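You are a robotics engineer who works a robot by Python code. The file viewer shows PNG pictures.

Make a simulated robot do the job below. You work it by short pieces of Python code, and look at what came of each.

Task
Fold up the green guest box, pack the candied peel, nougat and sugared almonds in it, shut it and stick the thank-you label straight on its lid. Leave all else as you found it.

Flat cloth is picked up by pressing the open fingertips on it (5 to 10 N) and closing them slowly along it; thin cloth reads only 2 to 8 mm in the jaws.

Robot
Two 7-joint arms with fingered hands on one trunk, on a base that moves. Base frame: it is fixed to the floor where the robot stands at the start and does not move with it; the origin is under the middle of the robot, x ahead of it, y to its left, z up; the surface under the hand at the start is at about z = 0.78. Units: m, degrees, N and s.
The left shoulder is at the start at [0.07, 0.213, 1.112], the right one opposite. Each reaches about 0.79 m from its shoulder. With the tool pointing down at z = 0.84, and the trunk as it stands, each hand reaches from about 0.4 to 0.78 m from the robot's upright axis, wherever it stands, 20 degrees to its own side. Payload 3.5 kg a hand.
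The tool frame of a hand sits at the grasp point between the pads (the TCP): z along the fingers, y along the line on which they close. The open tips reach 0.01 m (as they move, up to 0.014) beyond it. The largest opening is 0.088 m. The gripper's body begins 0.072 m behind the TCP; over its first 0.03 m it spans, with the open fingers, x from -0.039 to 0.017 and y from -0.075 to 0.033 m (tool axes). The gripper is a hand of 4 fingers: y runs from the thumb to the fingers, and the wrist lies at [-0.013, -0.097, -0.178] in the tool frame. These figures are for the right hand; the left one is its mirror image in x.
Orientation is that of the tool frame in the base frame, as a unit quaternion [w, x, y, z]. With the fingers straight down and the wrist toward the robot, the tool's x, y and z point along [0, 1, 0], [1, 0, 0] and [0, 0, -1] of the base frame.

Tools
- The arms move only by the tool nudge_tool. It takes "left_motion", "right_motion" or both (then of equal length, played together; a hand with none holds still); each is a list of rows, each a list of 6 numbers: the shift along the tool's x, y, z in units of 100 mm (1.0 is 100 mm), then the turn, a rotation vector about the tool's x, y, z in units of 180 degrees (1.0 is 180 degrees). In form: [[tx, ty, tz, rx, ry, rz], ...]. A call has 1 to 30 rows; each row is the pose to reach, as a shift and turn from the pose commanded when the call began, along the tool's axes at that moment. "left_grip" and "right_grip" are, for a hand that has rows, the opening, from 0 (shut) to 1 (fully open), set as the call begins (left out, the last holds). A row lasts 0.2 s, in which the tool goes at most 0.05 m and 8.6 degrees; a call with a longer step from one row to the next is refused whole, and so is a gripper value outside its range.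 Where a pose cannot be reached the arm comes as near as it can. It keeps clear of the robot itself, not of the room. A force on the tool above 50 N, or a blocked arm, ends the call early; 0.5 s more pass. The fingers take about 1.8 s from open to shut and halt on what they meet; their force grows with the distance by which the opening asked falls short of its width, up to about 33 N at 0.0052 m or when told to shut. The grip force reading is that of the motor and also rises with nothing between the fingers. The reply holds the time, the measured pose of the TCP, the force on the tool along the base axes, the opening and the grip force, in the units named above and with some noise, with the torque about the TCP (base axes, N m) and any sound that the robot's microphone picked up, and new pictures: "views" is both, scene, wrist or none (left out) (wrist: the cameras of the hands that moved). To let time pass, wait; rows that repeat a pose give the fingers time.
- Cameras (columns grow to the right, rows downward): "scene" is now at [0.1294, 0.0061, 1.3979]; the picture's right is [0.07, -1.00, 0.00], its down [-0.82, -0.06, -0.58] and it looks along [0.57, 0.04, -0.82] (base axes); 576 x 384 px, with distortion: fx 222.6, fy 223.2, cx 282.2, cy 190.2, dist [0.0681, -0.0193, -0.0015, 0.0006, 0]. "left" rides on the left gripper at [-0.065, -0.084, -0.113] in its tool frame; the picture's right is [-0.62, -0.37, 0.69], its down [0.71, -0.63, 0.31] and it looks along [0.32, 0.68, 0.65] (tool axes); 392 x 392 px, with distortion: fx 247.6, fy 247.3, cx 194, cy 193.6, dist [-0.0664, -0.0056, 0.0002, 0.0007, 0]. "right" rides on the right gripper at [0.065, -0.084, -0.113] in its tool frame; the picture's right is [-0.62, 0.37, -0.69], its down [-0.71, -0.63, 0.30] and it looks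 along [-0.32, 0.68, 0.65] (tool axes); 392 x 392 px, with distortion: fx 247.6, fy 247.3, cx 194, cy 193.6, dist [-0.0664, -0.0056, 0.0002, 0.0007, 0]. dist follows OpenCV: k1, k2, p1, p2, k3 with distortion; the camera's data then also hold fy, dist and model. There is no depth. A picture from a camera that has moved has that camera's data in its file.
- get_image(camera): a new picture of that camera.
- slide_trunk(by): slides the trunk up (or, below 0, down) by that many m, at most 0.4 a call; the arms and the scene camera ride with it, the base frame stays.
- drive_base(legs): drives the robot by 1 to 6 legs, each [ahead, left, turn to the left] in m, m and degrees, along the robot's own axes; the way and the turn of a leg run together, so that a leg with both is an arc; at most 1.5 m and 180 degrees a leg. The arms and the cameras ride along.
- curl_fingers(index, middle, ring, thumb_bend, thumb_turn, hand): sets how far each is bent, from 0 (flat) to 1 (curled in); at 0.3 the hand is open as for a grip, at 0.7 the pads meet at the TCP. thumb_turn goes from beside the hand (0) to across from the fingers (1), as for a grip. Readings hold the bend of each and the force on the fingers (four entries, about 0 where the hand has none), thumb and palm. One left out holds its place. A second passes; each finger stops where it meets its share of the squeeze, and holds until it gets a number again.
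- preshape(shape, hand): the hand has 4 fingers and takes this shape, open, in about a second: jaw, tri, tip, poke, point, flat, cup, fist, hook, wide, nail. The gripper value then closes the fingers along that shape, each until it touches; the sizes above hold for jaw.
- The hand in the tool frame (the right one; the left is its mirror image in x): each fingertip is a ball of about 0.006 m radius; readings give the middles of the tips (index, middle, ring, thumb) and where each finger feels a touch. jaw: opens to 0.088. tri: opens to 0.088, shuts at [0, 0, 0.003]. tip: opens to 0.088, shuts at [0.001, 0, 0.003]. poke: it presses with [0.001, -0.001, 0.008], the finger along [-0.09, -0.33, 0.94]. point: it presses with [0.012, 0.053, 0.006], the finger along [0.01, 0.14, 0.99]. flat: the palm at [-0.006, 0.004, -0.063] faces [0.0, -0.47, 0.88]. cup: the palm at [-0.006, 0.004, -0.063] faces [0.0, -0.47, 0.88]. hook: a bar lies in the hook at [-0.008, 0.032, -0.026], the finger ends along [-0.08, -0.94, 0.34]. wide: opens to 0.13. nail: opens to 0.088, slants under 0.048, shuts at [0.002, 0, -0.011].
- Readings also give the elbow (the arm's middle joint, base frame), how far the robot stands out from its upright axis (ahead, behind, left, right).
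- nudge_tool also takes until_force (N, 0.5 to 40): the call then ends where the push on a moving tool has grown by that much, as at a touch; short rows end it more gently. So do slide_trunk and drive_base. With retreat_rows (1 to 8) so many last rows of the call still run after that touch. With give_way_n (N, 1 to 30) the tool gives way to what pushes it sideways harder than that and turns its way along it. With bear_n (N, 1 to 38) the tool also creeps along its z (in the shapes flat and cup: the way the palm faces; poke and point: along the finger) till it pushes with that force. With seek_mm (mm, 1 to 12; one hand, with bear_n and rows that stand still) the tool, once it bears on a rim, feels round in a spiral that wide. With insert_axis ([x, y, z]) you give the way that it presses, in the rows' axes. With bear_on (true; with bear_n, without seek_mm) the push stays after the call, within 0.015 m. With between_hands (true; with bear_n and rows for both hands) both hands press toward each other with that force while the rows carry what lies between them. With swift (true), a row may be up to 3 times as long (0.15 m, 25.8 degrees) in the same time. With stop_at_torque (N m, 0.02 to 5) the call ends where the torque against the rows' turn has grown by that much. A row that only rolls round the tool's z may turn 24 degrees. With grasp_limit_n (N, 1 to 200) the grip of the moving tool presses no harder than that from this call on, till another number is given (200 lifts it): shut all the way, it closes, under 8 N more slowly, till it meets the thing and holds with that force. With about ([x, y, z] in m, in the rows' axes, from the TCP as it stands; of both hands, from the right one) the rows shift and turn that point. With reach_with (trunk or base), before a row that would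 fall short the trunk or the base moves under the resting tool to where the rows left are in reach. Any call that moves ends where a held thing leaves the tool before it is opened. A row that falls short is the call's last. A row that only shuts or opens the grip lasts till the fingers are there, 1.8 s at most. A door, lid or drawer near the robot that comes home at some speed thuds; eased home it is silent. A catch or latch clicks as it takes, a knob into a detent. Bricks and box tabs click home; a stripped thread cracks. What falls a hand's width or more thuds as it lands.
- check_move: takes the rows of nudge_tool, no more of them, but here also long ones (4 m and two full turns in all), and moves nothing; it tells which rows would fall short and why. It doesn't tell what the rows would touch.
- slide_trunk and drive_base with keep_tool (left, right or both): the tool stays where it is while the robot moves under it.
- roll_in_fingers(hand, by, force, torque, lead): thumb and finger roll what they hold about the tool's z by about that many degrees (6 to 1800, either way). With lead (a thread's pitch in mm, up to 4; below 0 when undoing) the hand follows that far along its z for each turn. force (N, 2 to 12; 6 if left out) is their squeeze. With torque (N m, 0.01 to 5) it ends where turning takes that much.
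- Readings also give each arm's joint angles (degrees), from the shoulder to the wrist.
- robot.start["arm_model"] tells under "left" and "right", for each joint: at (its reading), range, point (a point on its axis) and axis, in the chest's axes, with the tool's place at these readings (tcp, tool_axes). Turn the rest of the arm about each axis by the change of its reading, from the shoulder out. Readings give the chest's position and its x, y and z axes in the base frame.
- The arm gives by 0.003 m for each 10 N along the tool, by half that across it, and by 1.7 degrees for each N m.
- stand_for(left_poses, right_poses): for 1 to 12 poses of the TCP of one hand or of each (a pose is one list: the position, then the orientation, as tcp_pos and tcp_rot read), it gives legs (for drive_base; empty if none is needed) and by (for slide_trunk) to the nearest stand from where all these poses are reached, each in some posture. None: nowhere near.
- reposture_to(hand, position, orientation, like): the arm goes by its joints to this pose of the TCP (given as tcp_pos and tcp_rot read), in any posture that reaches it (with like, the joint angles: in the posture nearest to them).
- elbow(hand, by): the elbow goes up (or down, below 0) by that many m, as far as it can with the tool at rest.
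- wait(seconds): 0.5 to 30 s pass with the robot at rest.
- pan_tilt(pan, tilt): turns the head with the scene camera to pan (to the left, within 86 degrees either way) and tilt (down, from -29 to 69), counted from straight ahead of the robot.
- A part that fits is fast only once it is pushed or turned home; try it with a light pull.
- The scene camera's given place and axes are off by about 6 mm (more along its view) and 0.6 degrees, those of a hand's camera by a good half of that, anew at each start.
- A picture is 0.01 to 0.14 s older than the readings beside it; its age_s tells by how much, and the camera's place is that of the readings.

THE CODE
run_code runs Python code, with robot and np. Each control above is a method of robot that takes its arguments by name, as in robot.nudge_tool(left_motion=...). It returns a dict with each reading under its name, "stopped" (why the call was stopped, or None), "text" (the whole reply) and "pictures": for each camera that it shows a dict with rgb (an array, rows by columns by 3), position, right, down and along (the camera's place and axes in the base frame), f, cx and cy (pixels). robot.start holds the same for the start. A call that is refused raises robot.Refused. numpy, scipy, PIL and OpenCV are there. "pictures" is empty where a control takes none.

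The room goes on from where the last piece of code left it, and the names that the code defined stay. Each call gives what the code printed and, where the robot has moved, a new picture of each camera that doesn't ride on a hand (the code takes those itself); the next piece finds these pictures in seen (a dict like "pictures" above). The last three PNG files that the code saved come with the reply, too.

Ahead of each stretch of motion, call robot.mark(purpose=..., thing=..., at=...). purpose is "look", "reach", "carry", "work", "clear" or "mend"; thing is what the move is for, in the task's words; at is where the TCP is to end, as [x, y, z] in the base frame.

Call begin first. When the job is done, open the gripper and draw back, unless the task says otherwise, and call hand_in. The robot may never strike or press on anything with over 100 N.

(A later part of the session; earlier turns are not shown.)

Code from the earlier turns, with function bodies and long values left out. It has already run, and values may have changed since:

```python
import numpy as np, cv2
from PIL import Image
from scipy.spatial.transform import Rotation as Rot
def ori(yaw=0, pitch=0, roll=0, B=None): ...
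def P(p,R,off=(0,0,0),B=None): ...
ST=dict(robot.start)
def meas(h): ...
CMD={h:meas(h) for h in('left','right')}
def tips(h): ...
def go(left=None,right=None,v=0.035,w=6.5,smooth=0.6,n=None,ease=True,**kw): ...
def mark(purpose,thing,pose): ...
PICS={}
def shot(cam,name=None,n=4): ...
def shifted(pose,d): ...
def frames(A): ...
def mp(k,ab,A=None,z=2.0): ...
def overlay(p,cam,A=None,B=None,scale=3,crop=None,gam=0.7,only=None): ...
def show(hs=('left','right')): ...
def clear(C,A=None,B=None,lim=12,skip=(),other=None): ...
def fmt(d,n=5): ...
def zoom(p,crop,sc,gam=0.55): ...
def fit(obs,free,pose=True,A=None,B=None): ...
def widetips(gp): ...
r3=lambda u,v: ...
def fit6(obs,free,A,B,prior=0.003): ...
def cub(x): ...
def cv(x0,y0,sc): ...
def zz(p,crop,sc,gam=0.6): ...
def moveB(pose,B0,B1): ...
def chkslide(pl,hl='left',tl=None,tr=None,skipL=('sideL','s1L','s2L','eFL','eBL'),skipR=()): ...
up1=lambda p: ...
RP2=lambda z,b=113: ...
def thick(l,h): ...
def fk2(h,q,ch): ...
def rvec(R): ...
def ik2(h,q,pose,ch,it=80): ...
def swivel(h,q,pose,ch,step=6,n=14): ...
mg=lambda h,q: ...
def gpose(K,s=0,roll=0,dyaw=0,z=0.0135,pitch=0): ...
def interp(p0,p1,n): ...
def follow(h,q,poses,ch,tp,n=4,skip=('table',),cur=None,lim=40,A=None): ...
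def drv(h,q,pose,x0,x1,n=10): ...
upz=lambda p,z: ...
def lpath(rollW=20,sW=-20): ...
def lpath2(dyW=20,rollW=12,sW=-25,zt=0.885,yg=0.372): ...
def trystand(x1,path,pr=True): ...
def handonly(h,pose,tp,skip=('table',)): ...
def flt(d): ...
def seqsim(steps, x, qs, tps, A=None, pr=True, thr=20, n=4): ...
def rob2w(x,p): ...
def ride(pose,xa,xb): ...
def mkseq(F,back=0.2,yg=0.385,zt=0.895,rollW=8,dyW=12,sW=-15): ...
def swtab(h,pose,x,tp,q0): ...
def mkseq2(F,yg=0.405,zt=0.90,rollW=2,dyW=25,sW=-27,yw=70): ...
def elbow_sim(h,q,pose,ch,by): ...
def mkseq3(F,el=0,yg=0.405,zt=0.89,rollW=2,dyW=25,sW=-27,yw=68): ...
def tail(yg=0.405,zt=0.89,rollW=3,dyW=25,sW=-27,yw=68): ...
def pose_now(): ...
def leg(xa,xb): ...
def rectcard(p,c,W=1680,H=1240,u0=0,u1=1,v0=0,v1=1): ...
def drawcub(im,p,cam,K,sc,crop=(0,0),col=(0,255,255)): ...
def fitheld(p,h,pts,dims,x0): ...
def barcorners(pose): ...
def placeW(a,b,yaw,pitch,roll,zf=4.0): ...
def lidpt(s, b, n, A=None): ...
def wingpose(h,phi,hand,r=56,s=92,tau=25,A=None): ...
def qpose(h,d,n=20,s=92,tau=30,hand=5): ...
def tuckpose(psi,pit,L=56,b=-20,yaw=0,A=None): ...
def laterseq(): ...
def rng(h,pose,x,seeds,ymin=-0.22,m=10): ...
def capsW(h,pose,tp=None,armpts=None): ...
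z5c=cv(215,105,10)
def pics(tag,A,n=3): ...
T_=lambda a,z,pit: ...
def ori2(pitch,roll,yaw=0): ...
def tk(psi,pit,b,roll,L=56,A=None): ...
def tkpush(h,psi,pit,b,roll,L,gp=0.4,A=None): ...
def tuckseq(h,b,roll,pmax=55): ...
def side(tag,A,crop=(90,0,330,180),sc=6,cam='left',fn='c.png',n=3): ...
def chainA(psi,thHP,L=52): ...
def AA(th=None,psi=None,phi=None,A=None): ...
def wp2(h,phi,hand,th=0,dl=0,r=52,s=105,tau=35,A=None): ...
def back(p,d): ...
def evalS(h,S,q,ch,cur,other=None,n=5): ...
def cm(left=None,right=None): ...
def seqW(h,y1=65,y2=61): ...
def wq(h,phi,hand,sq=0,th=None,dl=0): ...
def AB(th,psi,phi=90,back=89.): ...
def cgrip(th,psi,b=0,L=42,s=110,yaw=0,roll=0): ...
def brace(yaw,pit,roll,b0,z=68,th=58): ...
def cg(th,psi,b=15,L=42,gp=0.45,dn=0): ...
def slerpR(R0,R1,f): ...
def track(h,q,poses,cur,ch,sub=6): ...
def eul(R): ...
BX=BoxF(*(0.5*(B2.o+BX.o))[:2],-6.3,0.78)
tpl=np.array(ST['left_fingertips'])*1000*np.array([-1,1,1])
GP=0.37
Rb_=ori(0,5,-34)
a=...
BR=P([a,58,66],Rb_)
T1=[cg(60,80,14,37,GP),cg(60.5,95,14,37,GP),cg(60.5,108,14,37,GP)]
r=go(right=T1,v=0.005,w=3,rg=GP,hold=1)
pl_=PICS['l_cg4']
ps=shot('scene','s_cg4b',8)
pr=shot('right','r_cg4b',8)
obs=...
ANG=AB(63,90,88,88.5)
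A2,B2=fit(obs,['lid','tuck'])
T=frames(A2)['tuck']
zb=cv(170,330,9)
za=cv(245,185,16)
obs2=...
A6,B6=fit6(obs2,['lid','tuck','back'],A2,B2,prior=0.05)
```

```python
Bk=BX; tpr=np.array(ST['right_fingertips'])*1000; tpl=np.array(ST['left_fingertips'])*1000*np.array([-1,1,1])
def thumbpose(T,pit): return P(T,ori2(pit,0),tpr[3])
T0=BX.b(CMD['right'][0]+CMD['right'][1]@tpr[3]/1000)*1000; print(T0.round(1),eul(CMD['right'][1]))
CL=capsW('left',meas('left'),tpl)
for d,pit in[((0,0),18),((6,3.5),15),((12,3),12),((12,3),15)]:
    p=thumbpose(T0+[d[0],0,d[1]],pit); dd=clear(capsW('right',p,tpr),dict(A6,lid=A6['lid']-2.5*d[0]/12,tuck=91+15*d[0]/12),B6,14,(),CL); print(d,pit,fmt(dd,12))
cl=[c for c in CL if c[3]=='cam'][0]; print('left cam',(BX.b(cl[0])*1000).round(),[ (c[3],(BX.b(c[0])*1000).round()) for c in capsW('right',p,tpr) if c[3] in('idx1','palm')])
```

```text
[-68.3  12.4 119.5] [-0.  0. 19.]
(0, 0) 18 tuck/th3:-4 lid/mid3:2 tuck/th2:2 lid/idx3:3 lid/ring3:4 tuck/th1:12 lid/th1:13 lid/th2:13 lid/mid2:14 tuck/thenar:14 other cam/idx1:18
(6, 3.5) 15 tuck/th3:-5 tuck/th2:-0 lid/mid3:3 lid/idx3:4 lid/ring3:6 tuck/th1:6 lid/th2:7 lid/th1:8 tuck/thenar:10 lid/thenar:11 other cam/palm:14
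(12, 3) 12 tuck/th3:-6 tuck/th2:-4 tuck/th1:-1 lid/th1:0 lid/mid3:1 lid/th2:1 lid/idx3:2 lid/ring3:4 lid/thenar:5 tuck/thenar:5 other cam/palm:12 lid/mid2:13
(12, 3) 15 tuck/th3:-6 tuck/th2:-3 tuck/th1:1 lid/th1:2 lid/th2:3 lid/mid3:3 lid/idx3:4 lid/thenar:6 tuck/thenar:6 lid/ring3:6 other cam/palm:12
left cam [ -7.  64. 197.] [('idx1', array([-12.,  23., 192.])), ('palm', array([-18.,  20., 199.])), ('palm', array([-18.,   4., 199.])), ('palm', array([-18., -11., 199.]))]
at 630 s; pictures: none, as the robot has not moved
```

```python
T2=[thumbpose(T0+[5.5,0,3.5],17.5),thumbpose(T0+[12,0,3],16.5)]
mark('work','green guest box: tuck the flap in',T2[-1])
r=go(right=T2,v=0.004,hold=1); show(['left'])
ps=shot('scene','s_cg5',8); pr=shot('right','r_cg5',6); pl_=shot('left','l_cg5',3)
Image.fromarray(zoom(ps,(245,175,335,230),16,0.45)).save('a.png')
Image.fromarray(zoom(pr,(0,0,392,392),3,0.55)).save('b.png')
Image.fromarray(zoom(pl_,(0,0,392,392),3,0.55)).save('c.png')
```

```text
t 631.4 stopped: None
  !! ['stops so far: 1']
  right tcp [-27.6  11.3 135.6] err [-1.5 -2.7  2.2] F [-6.3 -1.4  1.9] mF None w 0.0471 ff [0.1, 0.1, 0.0, 0.1, 5.7, 0.0] q [122.  -7.  26. 110.  39.  37.  24.] elb [0.21 0.07 1.32]
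     tips [[2.1, 16.8, 141.3], [1.5, 2.0, 140.9], [1.5, -11.5, 143.9], [-57.0, 11.0, 124.5]] touch [None, None, None, [-52.2, 11.6, 123.2]]
t 631.4 stopped: None
  !! ['stops so far: 1']
  left tcp [94.5 58.2 66.1] err [1.4 0.2 0.1] F [ 2.7 -0.3 -0.1] mF None w 0.0 ff [3.4, 0.0, 0.0, 0.1, 0.0, 0.0] q [ 82.   1.  53.  46.   7.   1. -20.] elb [0.25 0.43 1.13]
     tips [[92.3, 53.1, 67.5], [91.4, 66.9, 59.9], [94.0, 77.9, 52.6], [109.1, 63.9, 70.3]] touch [[89.1, 54.6, 70.0], None, None, None]
at 634 s; pictures: scene, a.png, b.png, c.png
```

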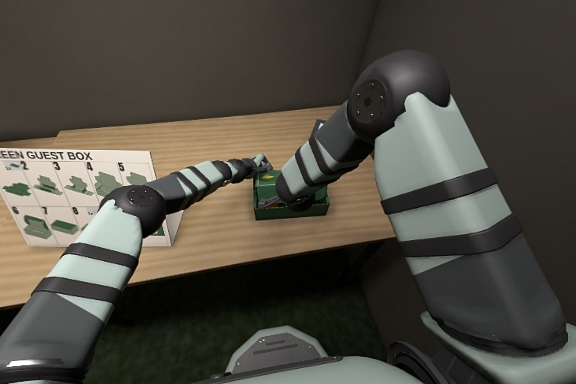

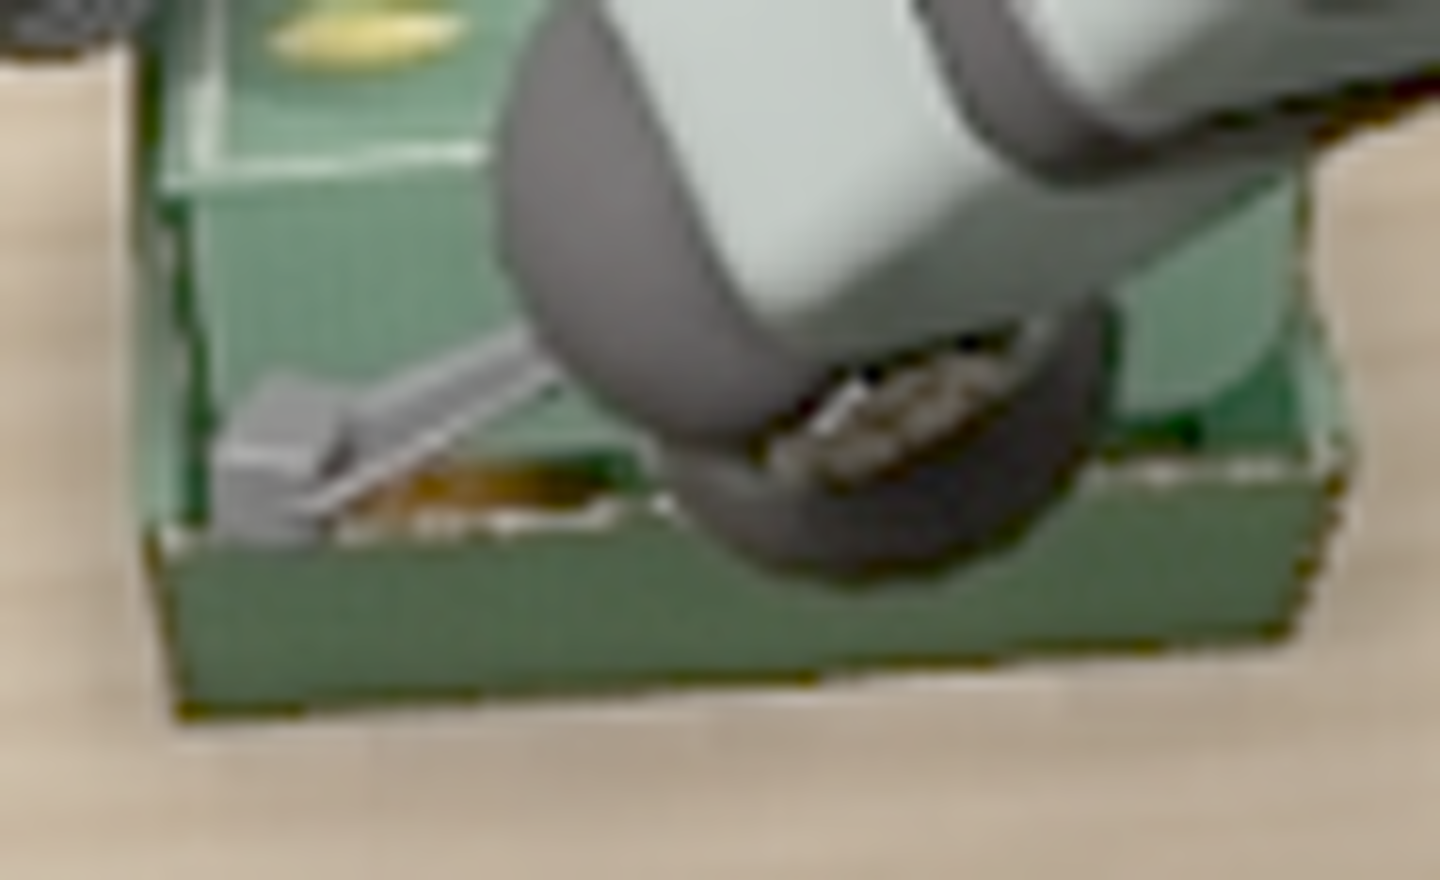

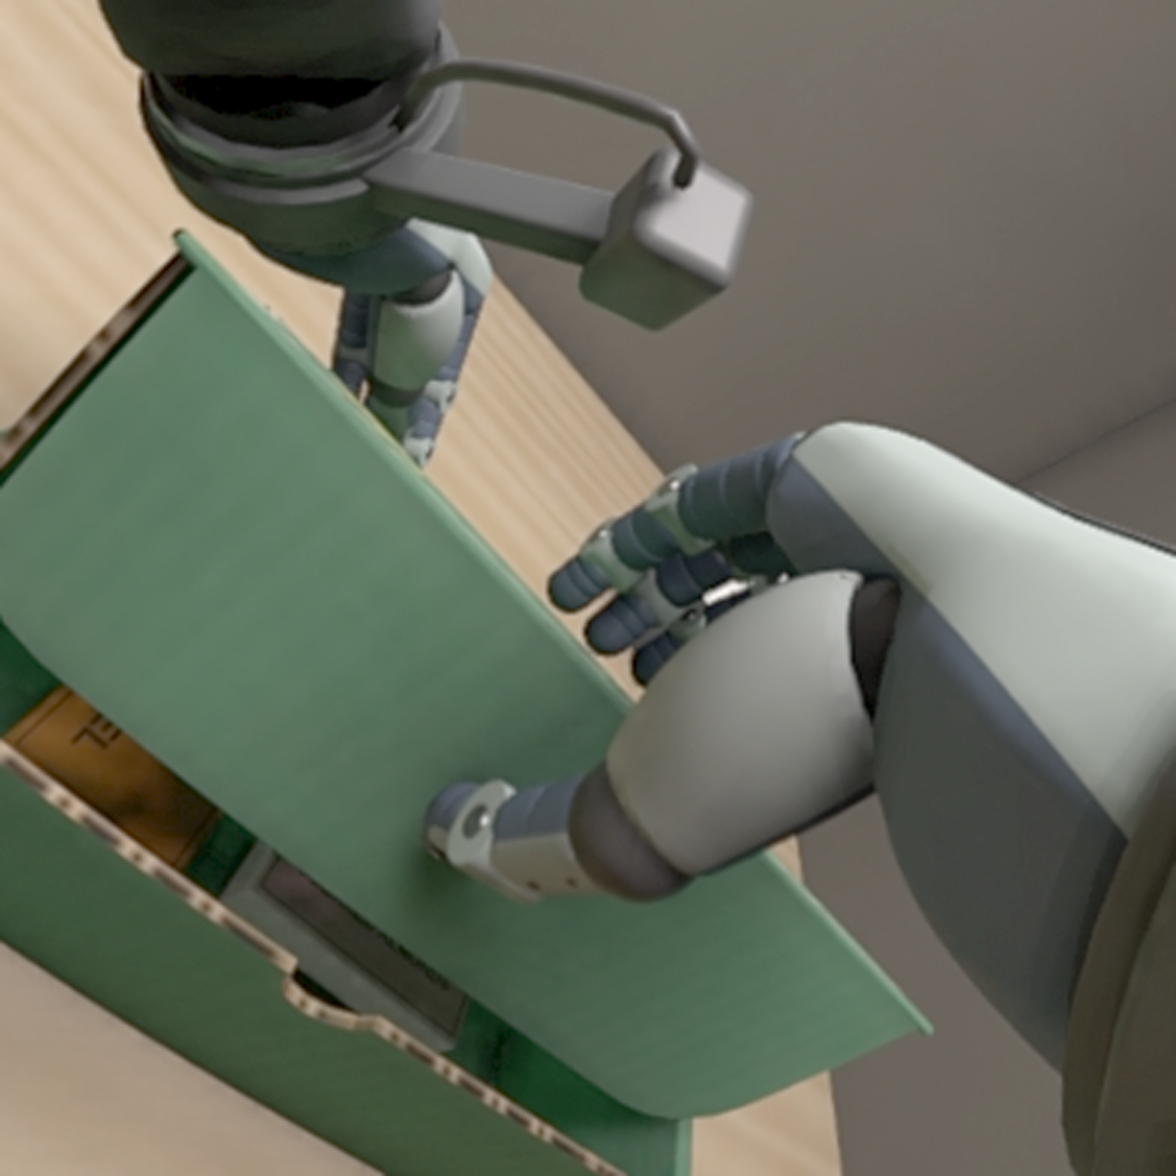

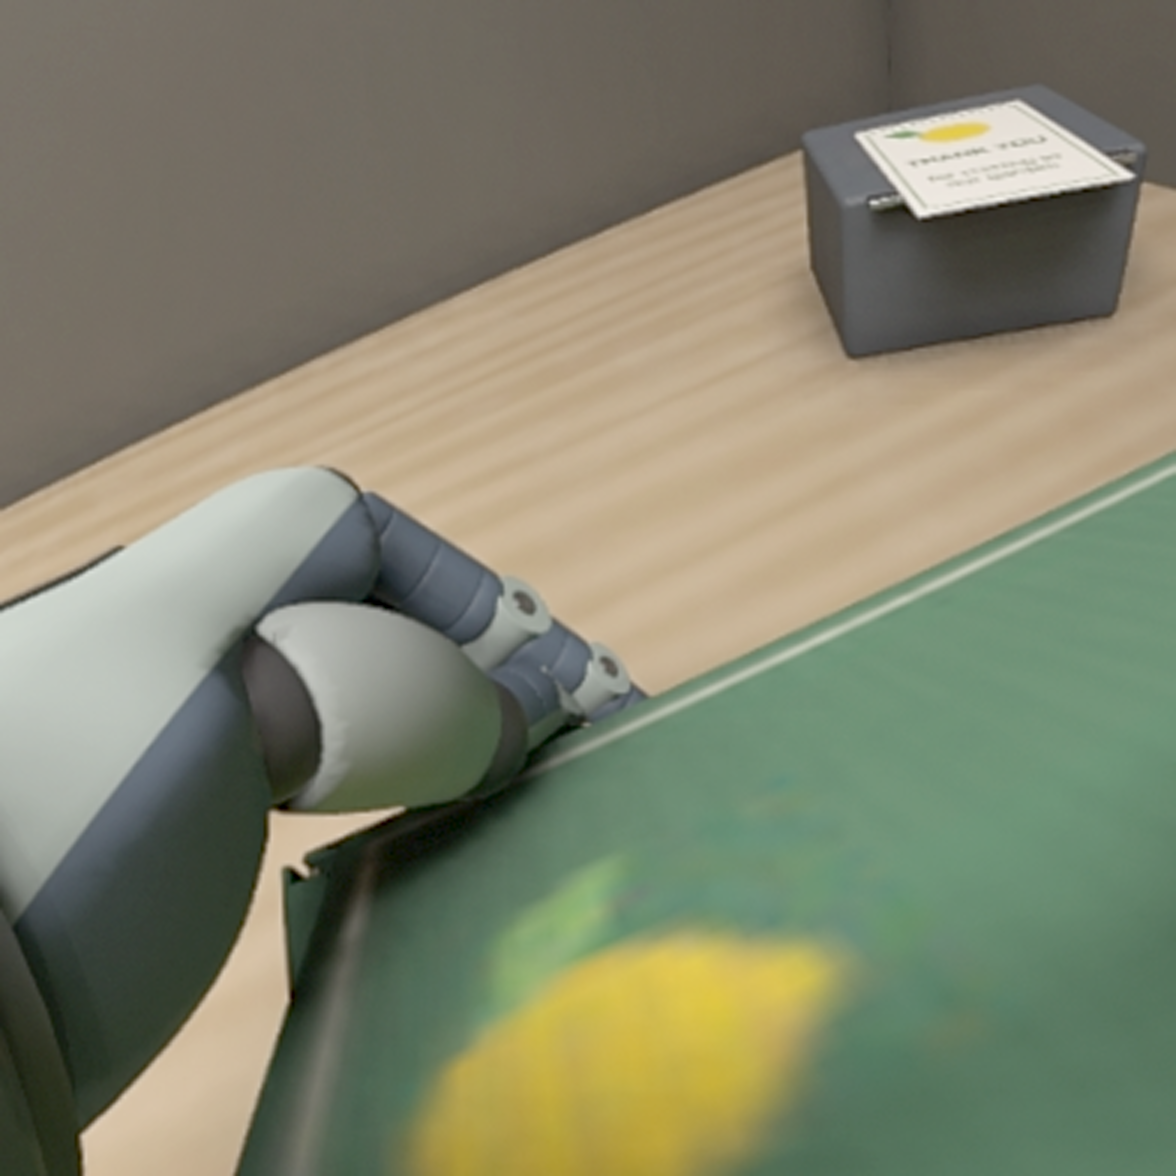

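```python
za=cv(245,175,16)
obs=[(pr,'right','lid',(305,109,-1),r3(178,232)),(pr,'right','lid',(305,-109,-1),r3(932,1030)),(pl_,'left','back',(156,117.5,-1),r3(308,857)),
(ps,'scene','base',(-77,118,0),za(178,722)),(ps,'scene','base',(-77,-118,0),za(1296,640)),(ps,'scene','lid',(305,109,-1),za(160,185)),(ps,'scene','front',(-155,117.5),za(158,540)),(ps,'scene','front',(-155,-117.5),za(1335,462)),
(pr,'right','tuck',(375,-89,0),r3(628,1104)),(pr,'right','tuck',(375,89,0),r3(42,662)),(pr,'right','tuck',(305,-104,0),r3(912,1030)),(pr,'right','front',(-155,11),r3(291,965)),(pr,'right','front',(-155,-11),r3(372,1021))]
A6,B6=fit6(obs,['lid','tuck','back','front'],dict(A6,tuck=106),B6,prior=0.05)
print(Rot.from_matrix(B6.R).as_euler('ZYX',degrees=True),(BX.b(B6.o)*1000).round(1))
A_,B_=A6,B6
print('thumb',(np.linalg.inv(frames(A_)['tuck'])@np.r_[B_.b(tips('right')[3])*1000,1])[:3].round(1),'idx',(np.linalg.inv(frames(A_)['lid'])@np.r_[B_.b(tips('right')[0])*1000,1])[:3].round(1))
print('tip outer/inner',mp('tuck',[(375,0)],A_,0).round(1),mp('tuck',[(375,0)],A_,3).round(1),'rim outer/inner',mp('front',[(-155,50)],A_,0).round(1),mp('front',[(-155,50)],A_,3).round(1),'H',lidpt(0,0,0,A6).round(1))
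for dth in(4,8,12,16,20,28): print(dth,mp('tuck',[(375,0)],dict(A6,lid=A6['lid']+dth),0).round(1))
```

```text
fit {'lid': 55.5, 'tuck': 111.6, 'back': 92.9, 'front': 86.7} o [0.4724 0.1182 0.7767] res [5.6 0.4 0.2 1.6 1.4 1.3 1.5 0.3 4.1 7.2 1.5 0.4 0.5]
[-4.52759034 -1.69838814 -0.02934474] [14.1 -1.2 -3.3]
thumb [335.5  14.4  -6.4] idx [258.   18.3 -11.4]
tip outer/inner [[-67.5   0.   89.8]] [[-64.6   0.   89.3]] rim outer/inner [[-83.   50.   79.3]] [[-80.   50.   79.5]] H [73.   0.  80.4]
4 [[-67.8   0.   79.9]]
8 [[-67.4   0.   70.1]]
12 [[-66.4   0.   60.3]]
16 [[-64.6   0.   50.7]]
20 [[-62.2   0.   41.1]]
28 [[-55.5   0.   22.7]]
at 634 s; pictures: none, as the robot has not moved
```

```python
T1_=BX.b(CMD['right'][0]+CMD['right'][1]@tpr[3]/1000)*1000; Hh=np.array([86,0,80.])
def swingT(T,dth,out=0):
    v=T-Hh; c,s=np.cos(np.radians(dth)),np.sin(np.radians(dth)); w=np.array([v[0]*c-v[2]*s,v[1],v[0]*s+v[2]*c]); u=np.array([w[0],0,w[2]]); return Hh+w+u/np.linalg.norm(u)*out
S1=[thumbpose(swingT(T1_,5,0.5),18.5),thumbpose(swingT(T1_,10,1.5),22.5),thumbpose(swingT(T1_,14,3),26)]
print(T1_.round(1),swingT(T1_,14,3).round(1))
mark('work','green guest box: tuck the flap in',S1[-1])
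r=go(right=S1,v=0.006,w=3,hold=1); show(['left'])
ps=shot('scene','s_cg6',6); pr=shot('right','r_cg6',4); pl_=shot('left','l_cg6',3)
Image.fromarray(zoom(ps,(245,160,335,230),14,0.45)).save('a.png')
Image.fromarray(zoom(pr,(0,0,392,392),3,0.55)).save('b.png')
Image.fromarray(zoom(pl_,(0,0,392,392),3,0.55)).save('c.png')
```

```text
[-56.3  12.4 122.5] [-65.4  12.4  86.9]
t 636.4 stopped: None
  !! ['stops so far: 1']
  right tcp [-37.4  12.9 104.1] err [-0.1 -1.1  1.4] F [-1.4 -1.4  1.8] mF None w 0.0475 ff [1.8, 1.3, 0.9, 0.1, 4.0, 0.1] q [110. -10.  28. 109.  58.  53.  40.] elb [0.23 0.09 1.27]
     tips [[-9.1, 17.9, 114.3], [-8.7, 3.2, 114.1], [-13.3, -9.8, 115.7], [-64.6, 12.7, 88.2]] touch [[-10.7, 18.4, 109.4], [-8.0, 1.0, 108.0], [-14.1, -11.4, 110.9], [-59.4, 12.6, 87.5]]
t 636.4 stopped: None
  !! ['stops so far: 1']
  left tcp [94.2 57.4 65.5] err [ 1.1 -0.6 -0.5] F [3.3 0.3 0.4] mF None w 0.0 ff [2.7, 0.0, 0.0, 0.0, 0.1, 0.1] q [ 83.   1.  53.  46.   7.   1. -20.] elb [0.25 0.43 1.13]
     tips [[92.0, 52.2, 66.9], [91.1, 66.1, 59.3], [93.6, 77.0, 52.1], [108.8, 63.0, 69.7]] touch [[89.0, 54.7, 68.6], None, None, None]
at 638 s; pictures: scene, a.png, b.png, c.png
```

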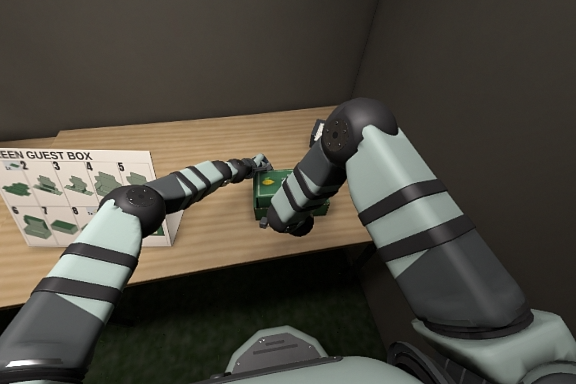

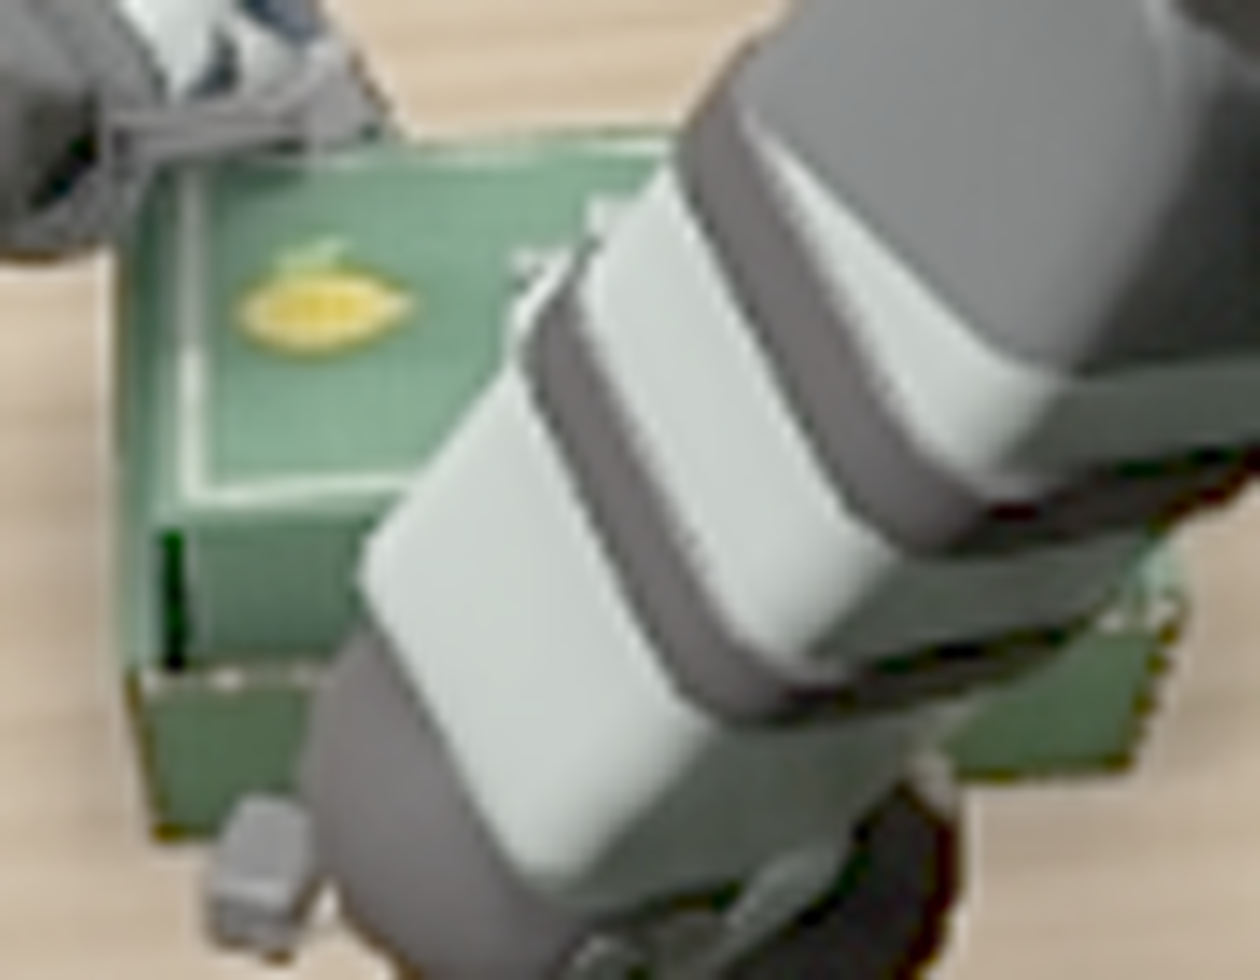

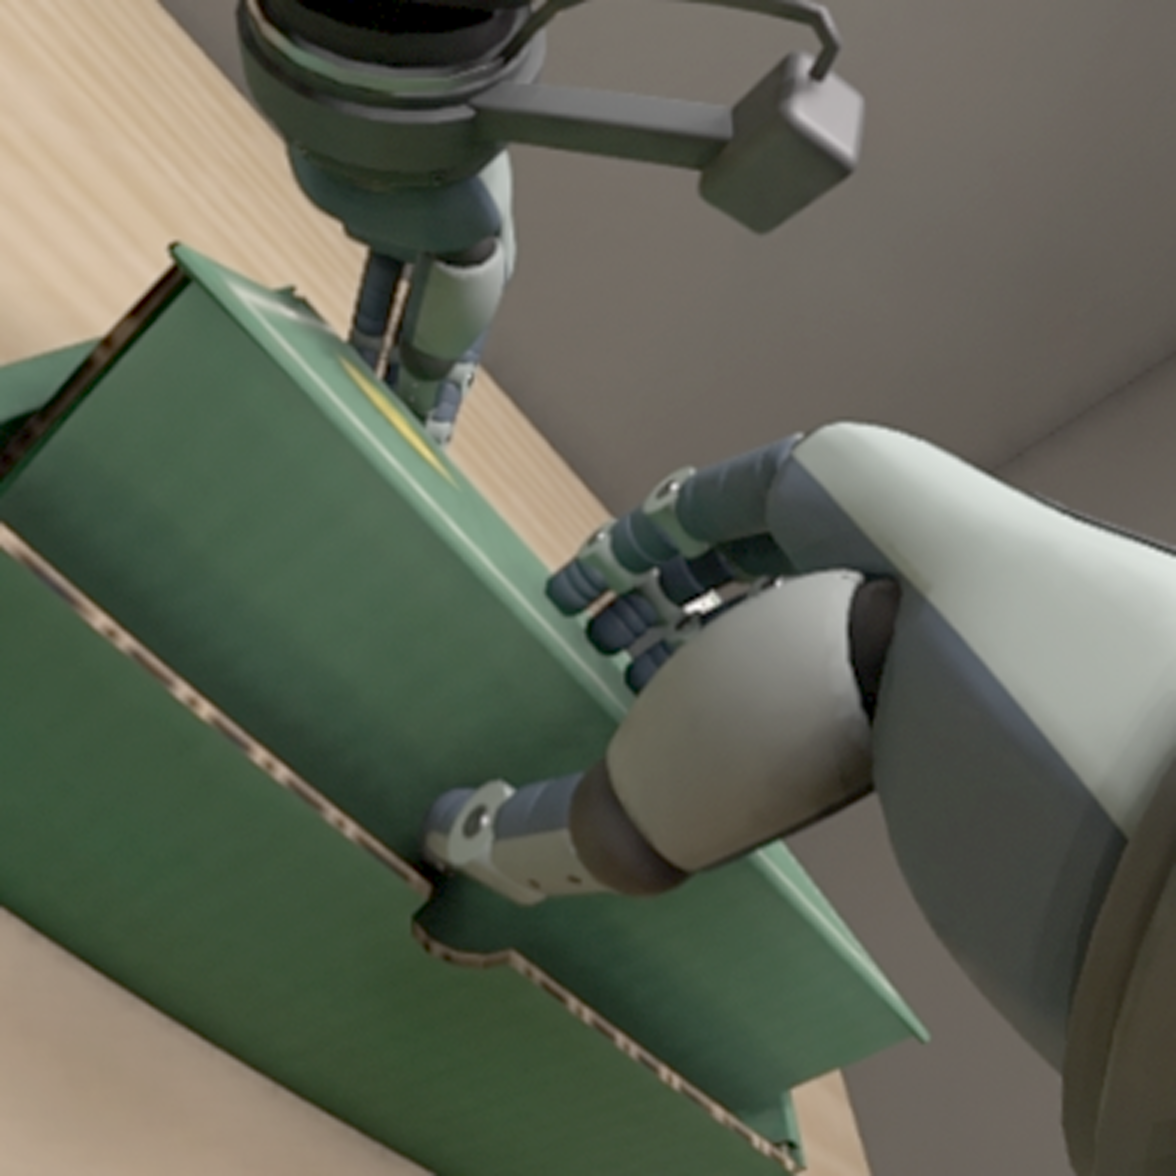

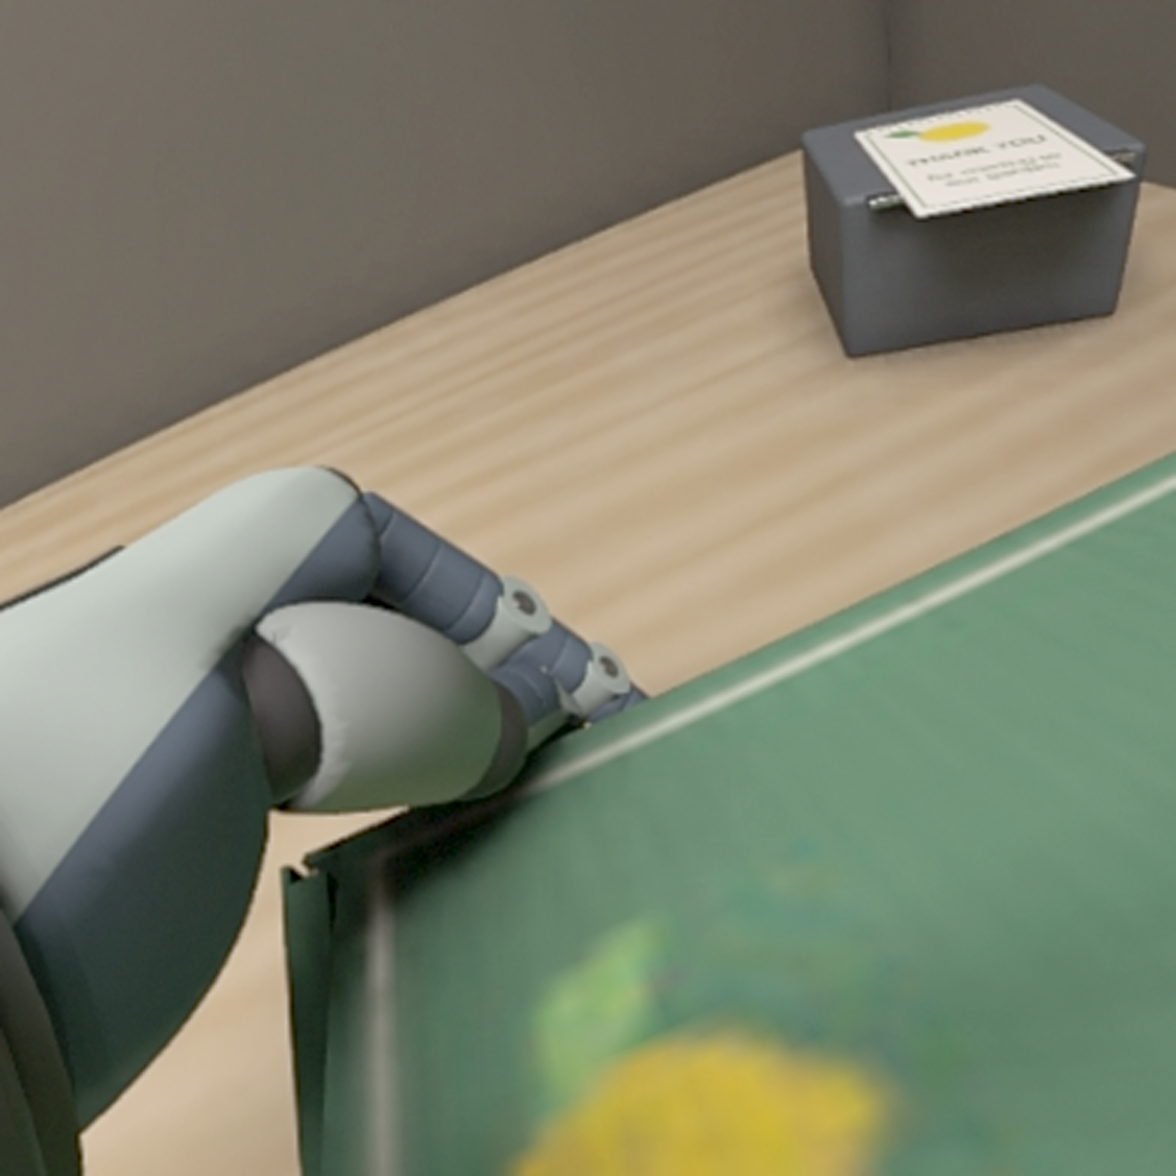

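```python
tpr=np.array(ST['right_fingertips'])*1000
def idxpose(F,pit): return P(F,ori2(pit,0),tpr[0])
F0=BX.b(CMD['right'][0]+CMD['right'][1]@tpr[0]/1000)*1000; print(F0.round(1))
S2=[idxpose([-16,18,114.5],17),idxpose([-33,16,111],12),idxpose([-38,14,96],11)]
print([(BX.b(p[0]+p[1]@tpr[3]/1000)*1000).round() for p in S2])
mark('work','green guest box: press the lid shut',idxpose([-38,14,87],11))
r=go(right=S2,v=0.008,w=4,hold=0)
if not r['stopped'] and np.linalg.norm(ST['right_ft_force'])<8:
    r=go(right=[idxpose([-39,14,80],11)],v=0.003,until_force=7)
show(['left'])
ps=shot('scene','s_cg7',6); pr=shot('right','r_cg7',4); pl_=shot('left','l_cg7',3)
Image.fromarray(zoom(ps,(245,160,335,230),14,0.45)).save('a.png')
Image.fromarray(zoom(pr,(0,0,392,392),3,0.55)).save('b.png')
Image.fromarray(zoom(pl_,(0,0,392,392),3,0.55)).save('c.png')
```

```text
[ -9.1  19.1 113. ]
[array([-75.,  13.,  97.]), array([-93.,  11.,  99.]), array([-98.,   9.,  85.])]
t 640.3 stopped: stopped in row 6 (right hand): the held thing left the tool; the commanded pose is now the measured one
  !! ['stops so far: 1', 'stopped in row 6 (right hand): the held thing left the tool; the commanded pose is now the measured one']
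  right tcp [-54.4  11.8 110.2] err [0. 0. 0.] F [-0.2  0.6 -0.6] mF None w 0.0493 ff [0.0, 0.0, 0.0, 0.1, 0.0, 0.0] q [118.  -5.  29. 113.  44.  40.  27.] elb [0.22 0.07 1.31]
     tips [[-23.2, 16.7, 115.1], [-24.3, 2.5, 114.1], [-25.8, -11.1, 117.6], [-82.1, 11.7, 99.9]] touch None
t 640.3 stopped: stopped in row 6 (right hand): the held thing left the tool; the commanded pose is now the measured one
  !! ['stops so far: 1', 'stopped in row 6 (right hand): the held thing left the tool; the commanded pose is now the measured one']
  left tcp [93.8 57.3 65.1] err [ 0.7 -0.7 -0.9] F [0.6 0.6 1.3] mF None w 0.0 ff [0.0, 0.0, 0.1, 0.0, 0.1, 0.0] q [ 83.   1.  53.  47.   7.   2. -20.] elb [0.25 0.43 1.13]
     tips [[91.6, 52.1, 66.5], [89.6, 64.3, 60.6], [97.1, 75.6, 52.8], [107.6, 61.9, 69.6]] touch None
at 642 s; pictures: scene, a.png, b.png, c.png
```

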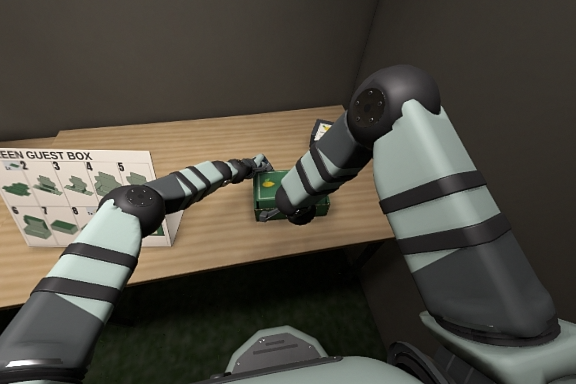

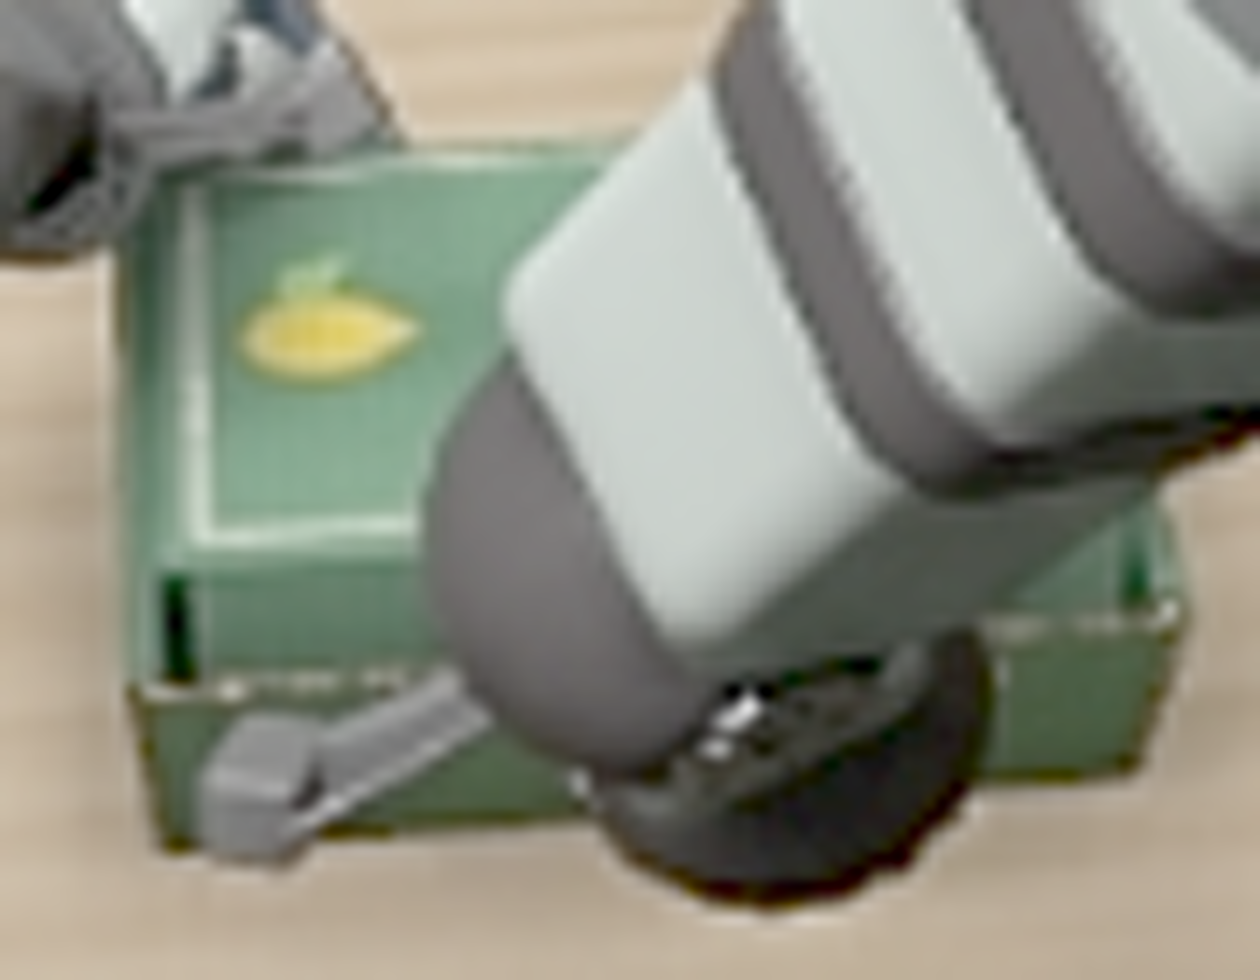

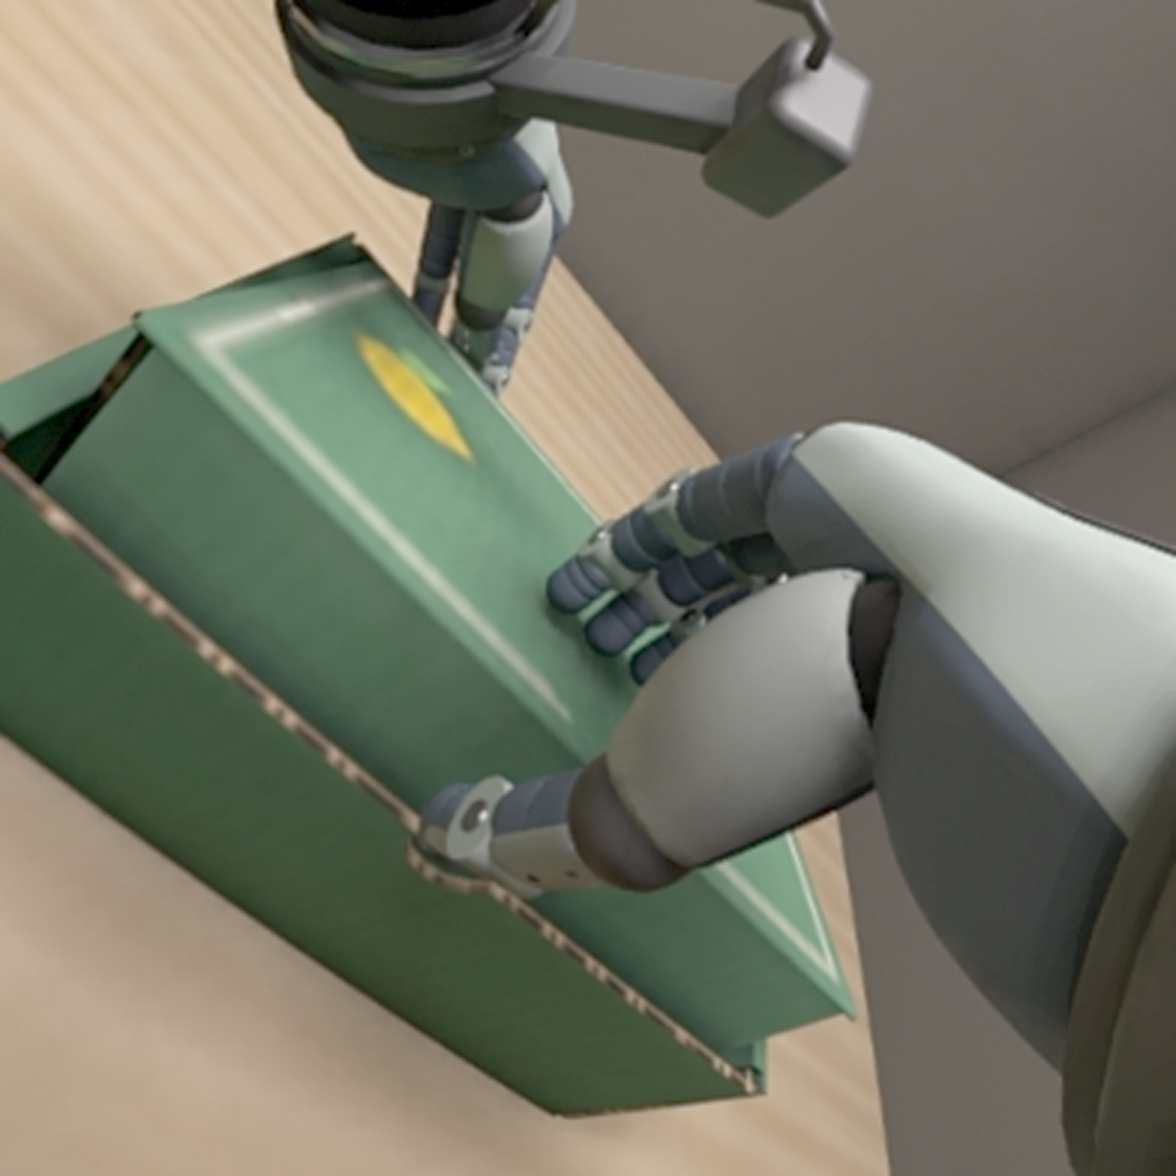

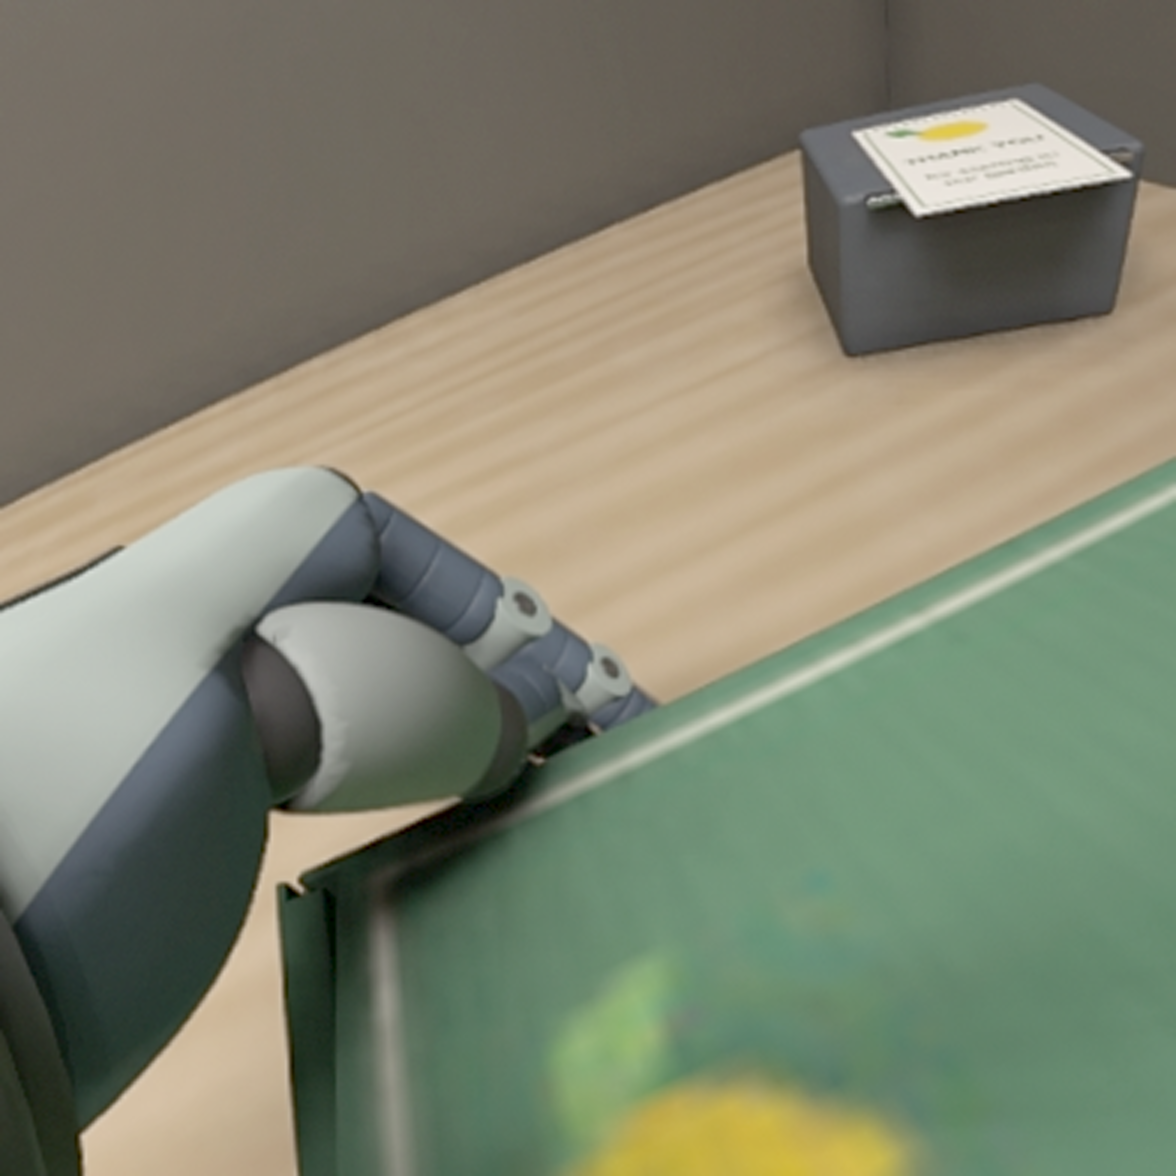

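```python
S2=[idxpose([-33,16,109],12),idxpose([-38,14,96],11)]
mark('work','green guest box: press the lid shut',idxpose([-38,14,87],11))
r=go(right=S2,v=0.008,w=4,hold=0)
if not r['stopped'] and np.linalg.norm(ST['right_ft_force'])<8:
    r=go(right=[idxpose([-39,14,79],11)],v=0.003,until_force=6)
show(['left'])
ps=shot('scene','s_cg8',6); pr=shot('right','r_cg8',4); pl_=shot('left','l_cg8',3)
Image.fromarray(zoom(ps,(245,160,335,230),14,0.45)).save('a.png')
Image.fromarray(zoom(pr,(0,0,392,392),3,0.55)).save('b.png')
Image.fromarray(zoom(pl_,(0,0,392,392),3,0.55)).save('c.png')
```

```text
t 643.7 stopped: None
  !! ['stops so far: 1']
  right tcp [-66.5   8.6  94.3] err [ 1.4 -0.3  1. ] F [0.7 0.5 1.6] mF None w 0.0496 ff [0.0, 1.5, 0.1, 0.0, 0.0, 0.0] q [117.  -5.  29. 113.  43.  40.  26.] elb [0.22 0.06 1.3 ]
     tips [[-36.6, 13.3, 97.2], [-35.5, -0.5, 98.1], [-37.7, -14.4, 100.5], [-94.7, 8.5, 85.3]] touch [None, [-35.4, 1.3, 91.0], None, None]
t 646.0 stopped: stopped in row 7 (right hand): the force on the tool changed by as much as was asked; the commanded pose now lies on the row's line, as far along as the tool got
  !! ['stops so far: 1', "stopped in row 7 (right hand): the force on the tool changed by as much as was asked; the commanded pose now lies on the row's line, as far along as the tool got"]
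  right tcp [-67.3   7.9  81.4] err [-0.1  0.1  0.7] F [-0.5  0.3  2.2] mF None w 0.0492 ff [0.0, 2.9, 0.1, 0.0, 0.1, 0.0] q [114.  -6.  28. 112.  43.  41.  26.] elb [0.23 0.07 1.29]
     tips [[-37.4, 12.6, 84.3], [-37.5, -0.9, 84.9], [-38.5, -15.1, 87.6], [-95.5, 7.8, 72.4]] touch [None, [-37.4, 0.9, 77.0], None, None]
t 646.0 stopped: stopped in row 7 (right hand): the force on the tool changed by as much as was asked; the commanded pose now lies on the row's line, as far along as the tool got
  !! ['stops so far: 1', "stopped in row 7 (right hand): the force on the tool changed by as much as was asked; the commanded pose now lies on the row's line, as far along as the tool got"]
  left tcp [93.7 57.3 65.5] err [ 0.6 -0.7 -0.5] F [ 0.9 -0.2  0.6] mF None w 0.0 ff [0.0, 0.1, 0.0, 0.1, 0.1, 0.1] q [ 83.   1.  53.  47.   7.   2. -20.] elb [0.25 0.43 1.13]
     tips [[88.6, 52.0, 66.7], [88.7, 65.1, 63.0], [91.1, 76.1, 52.7], [109.4, 61.8, 70.0]] touch None
at 648 s; pictures: scene, a.png, b.png, c.png
```

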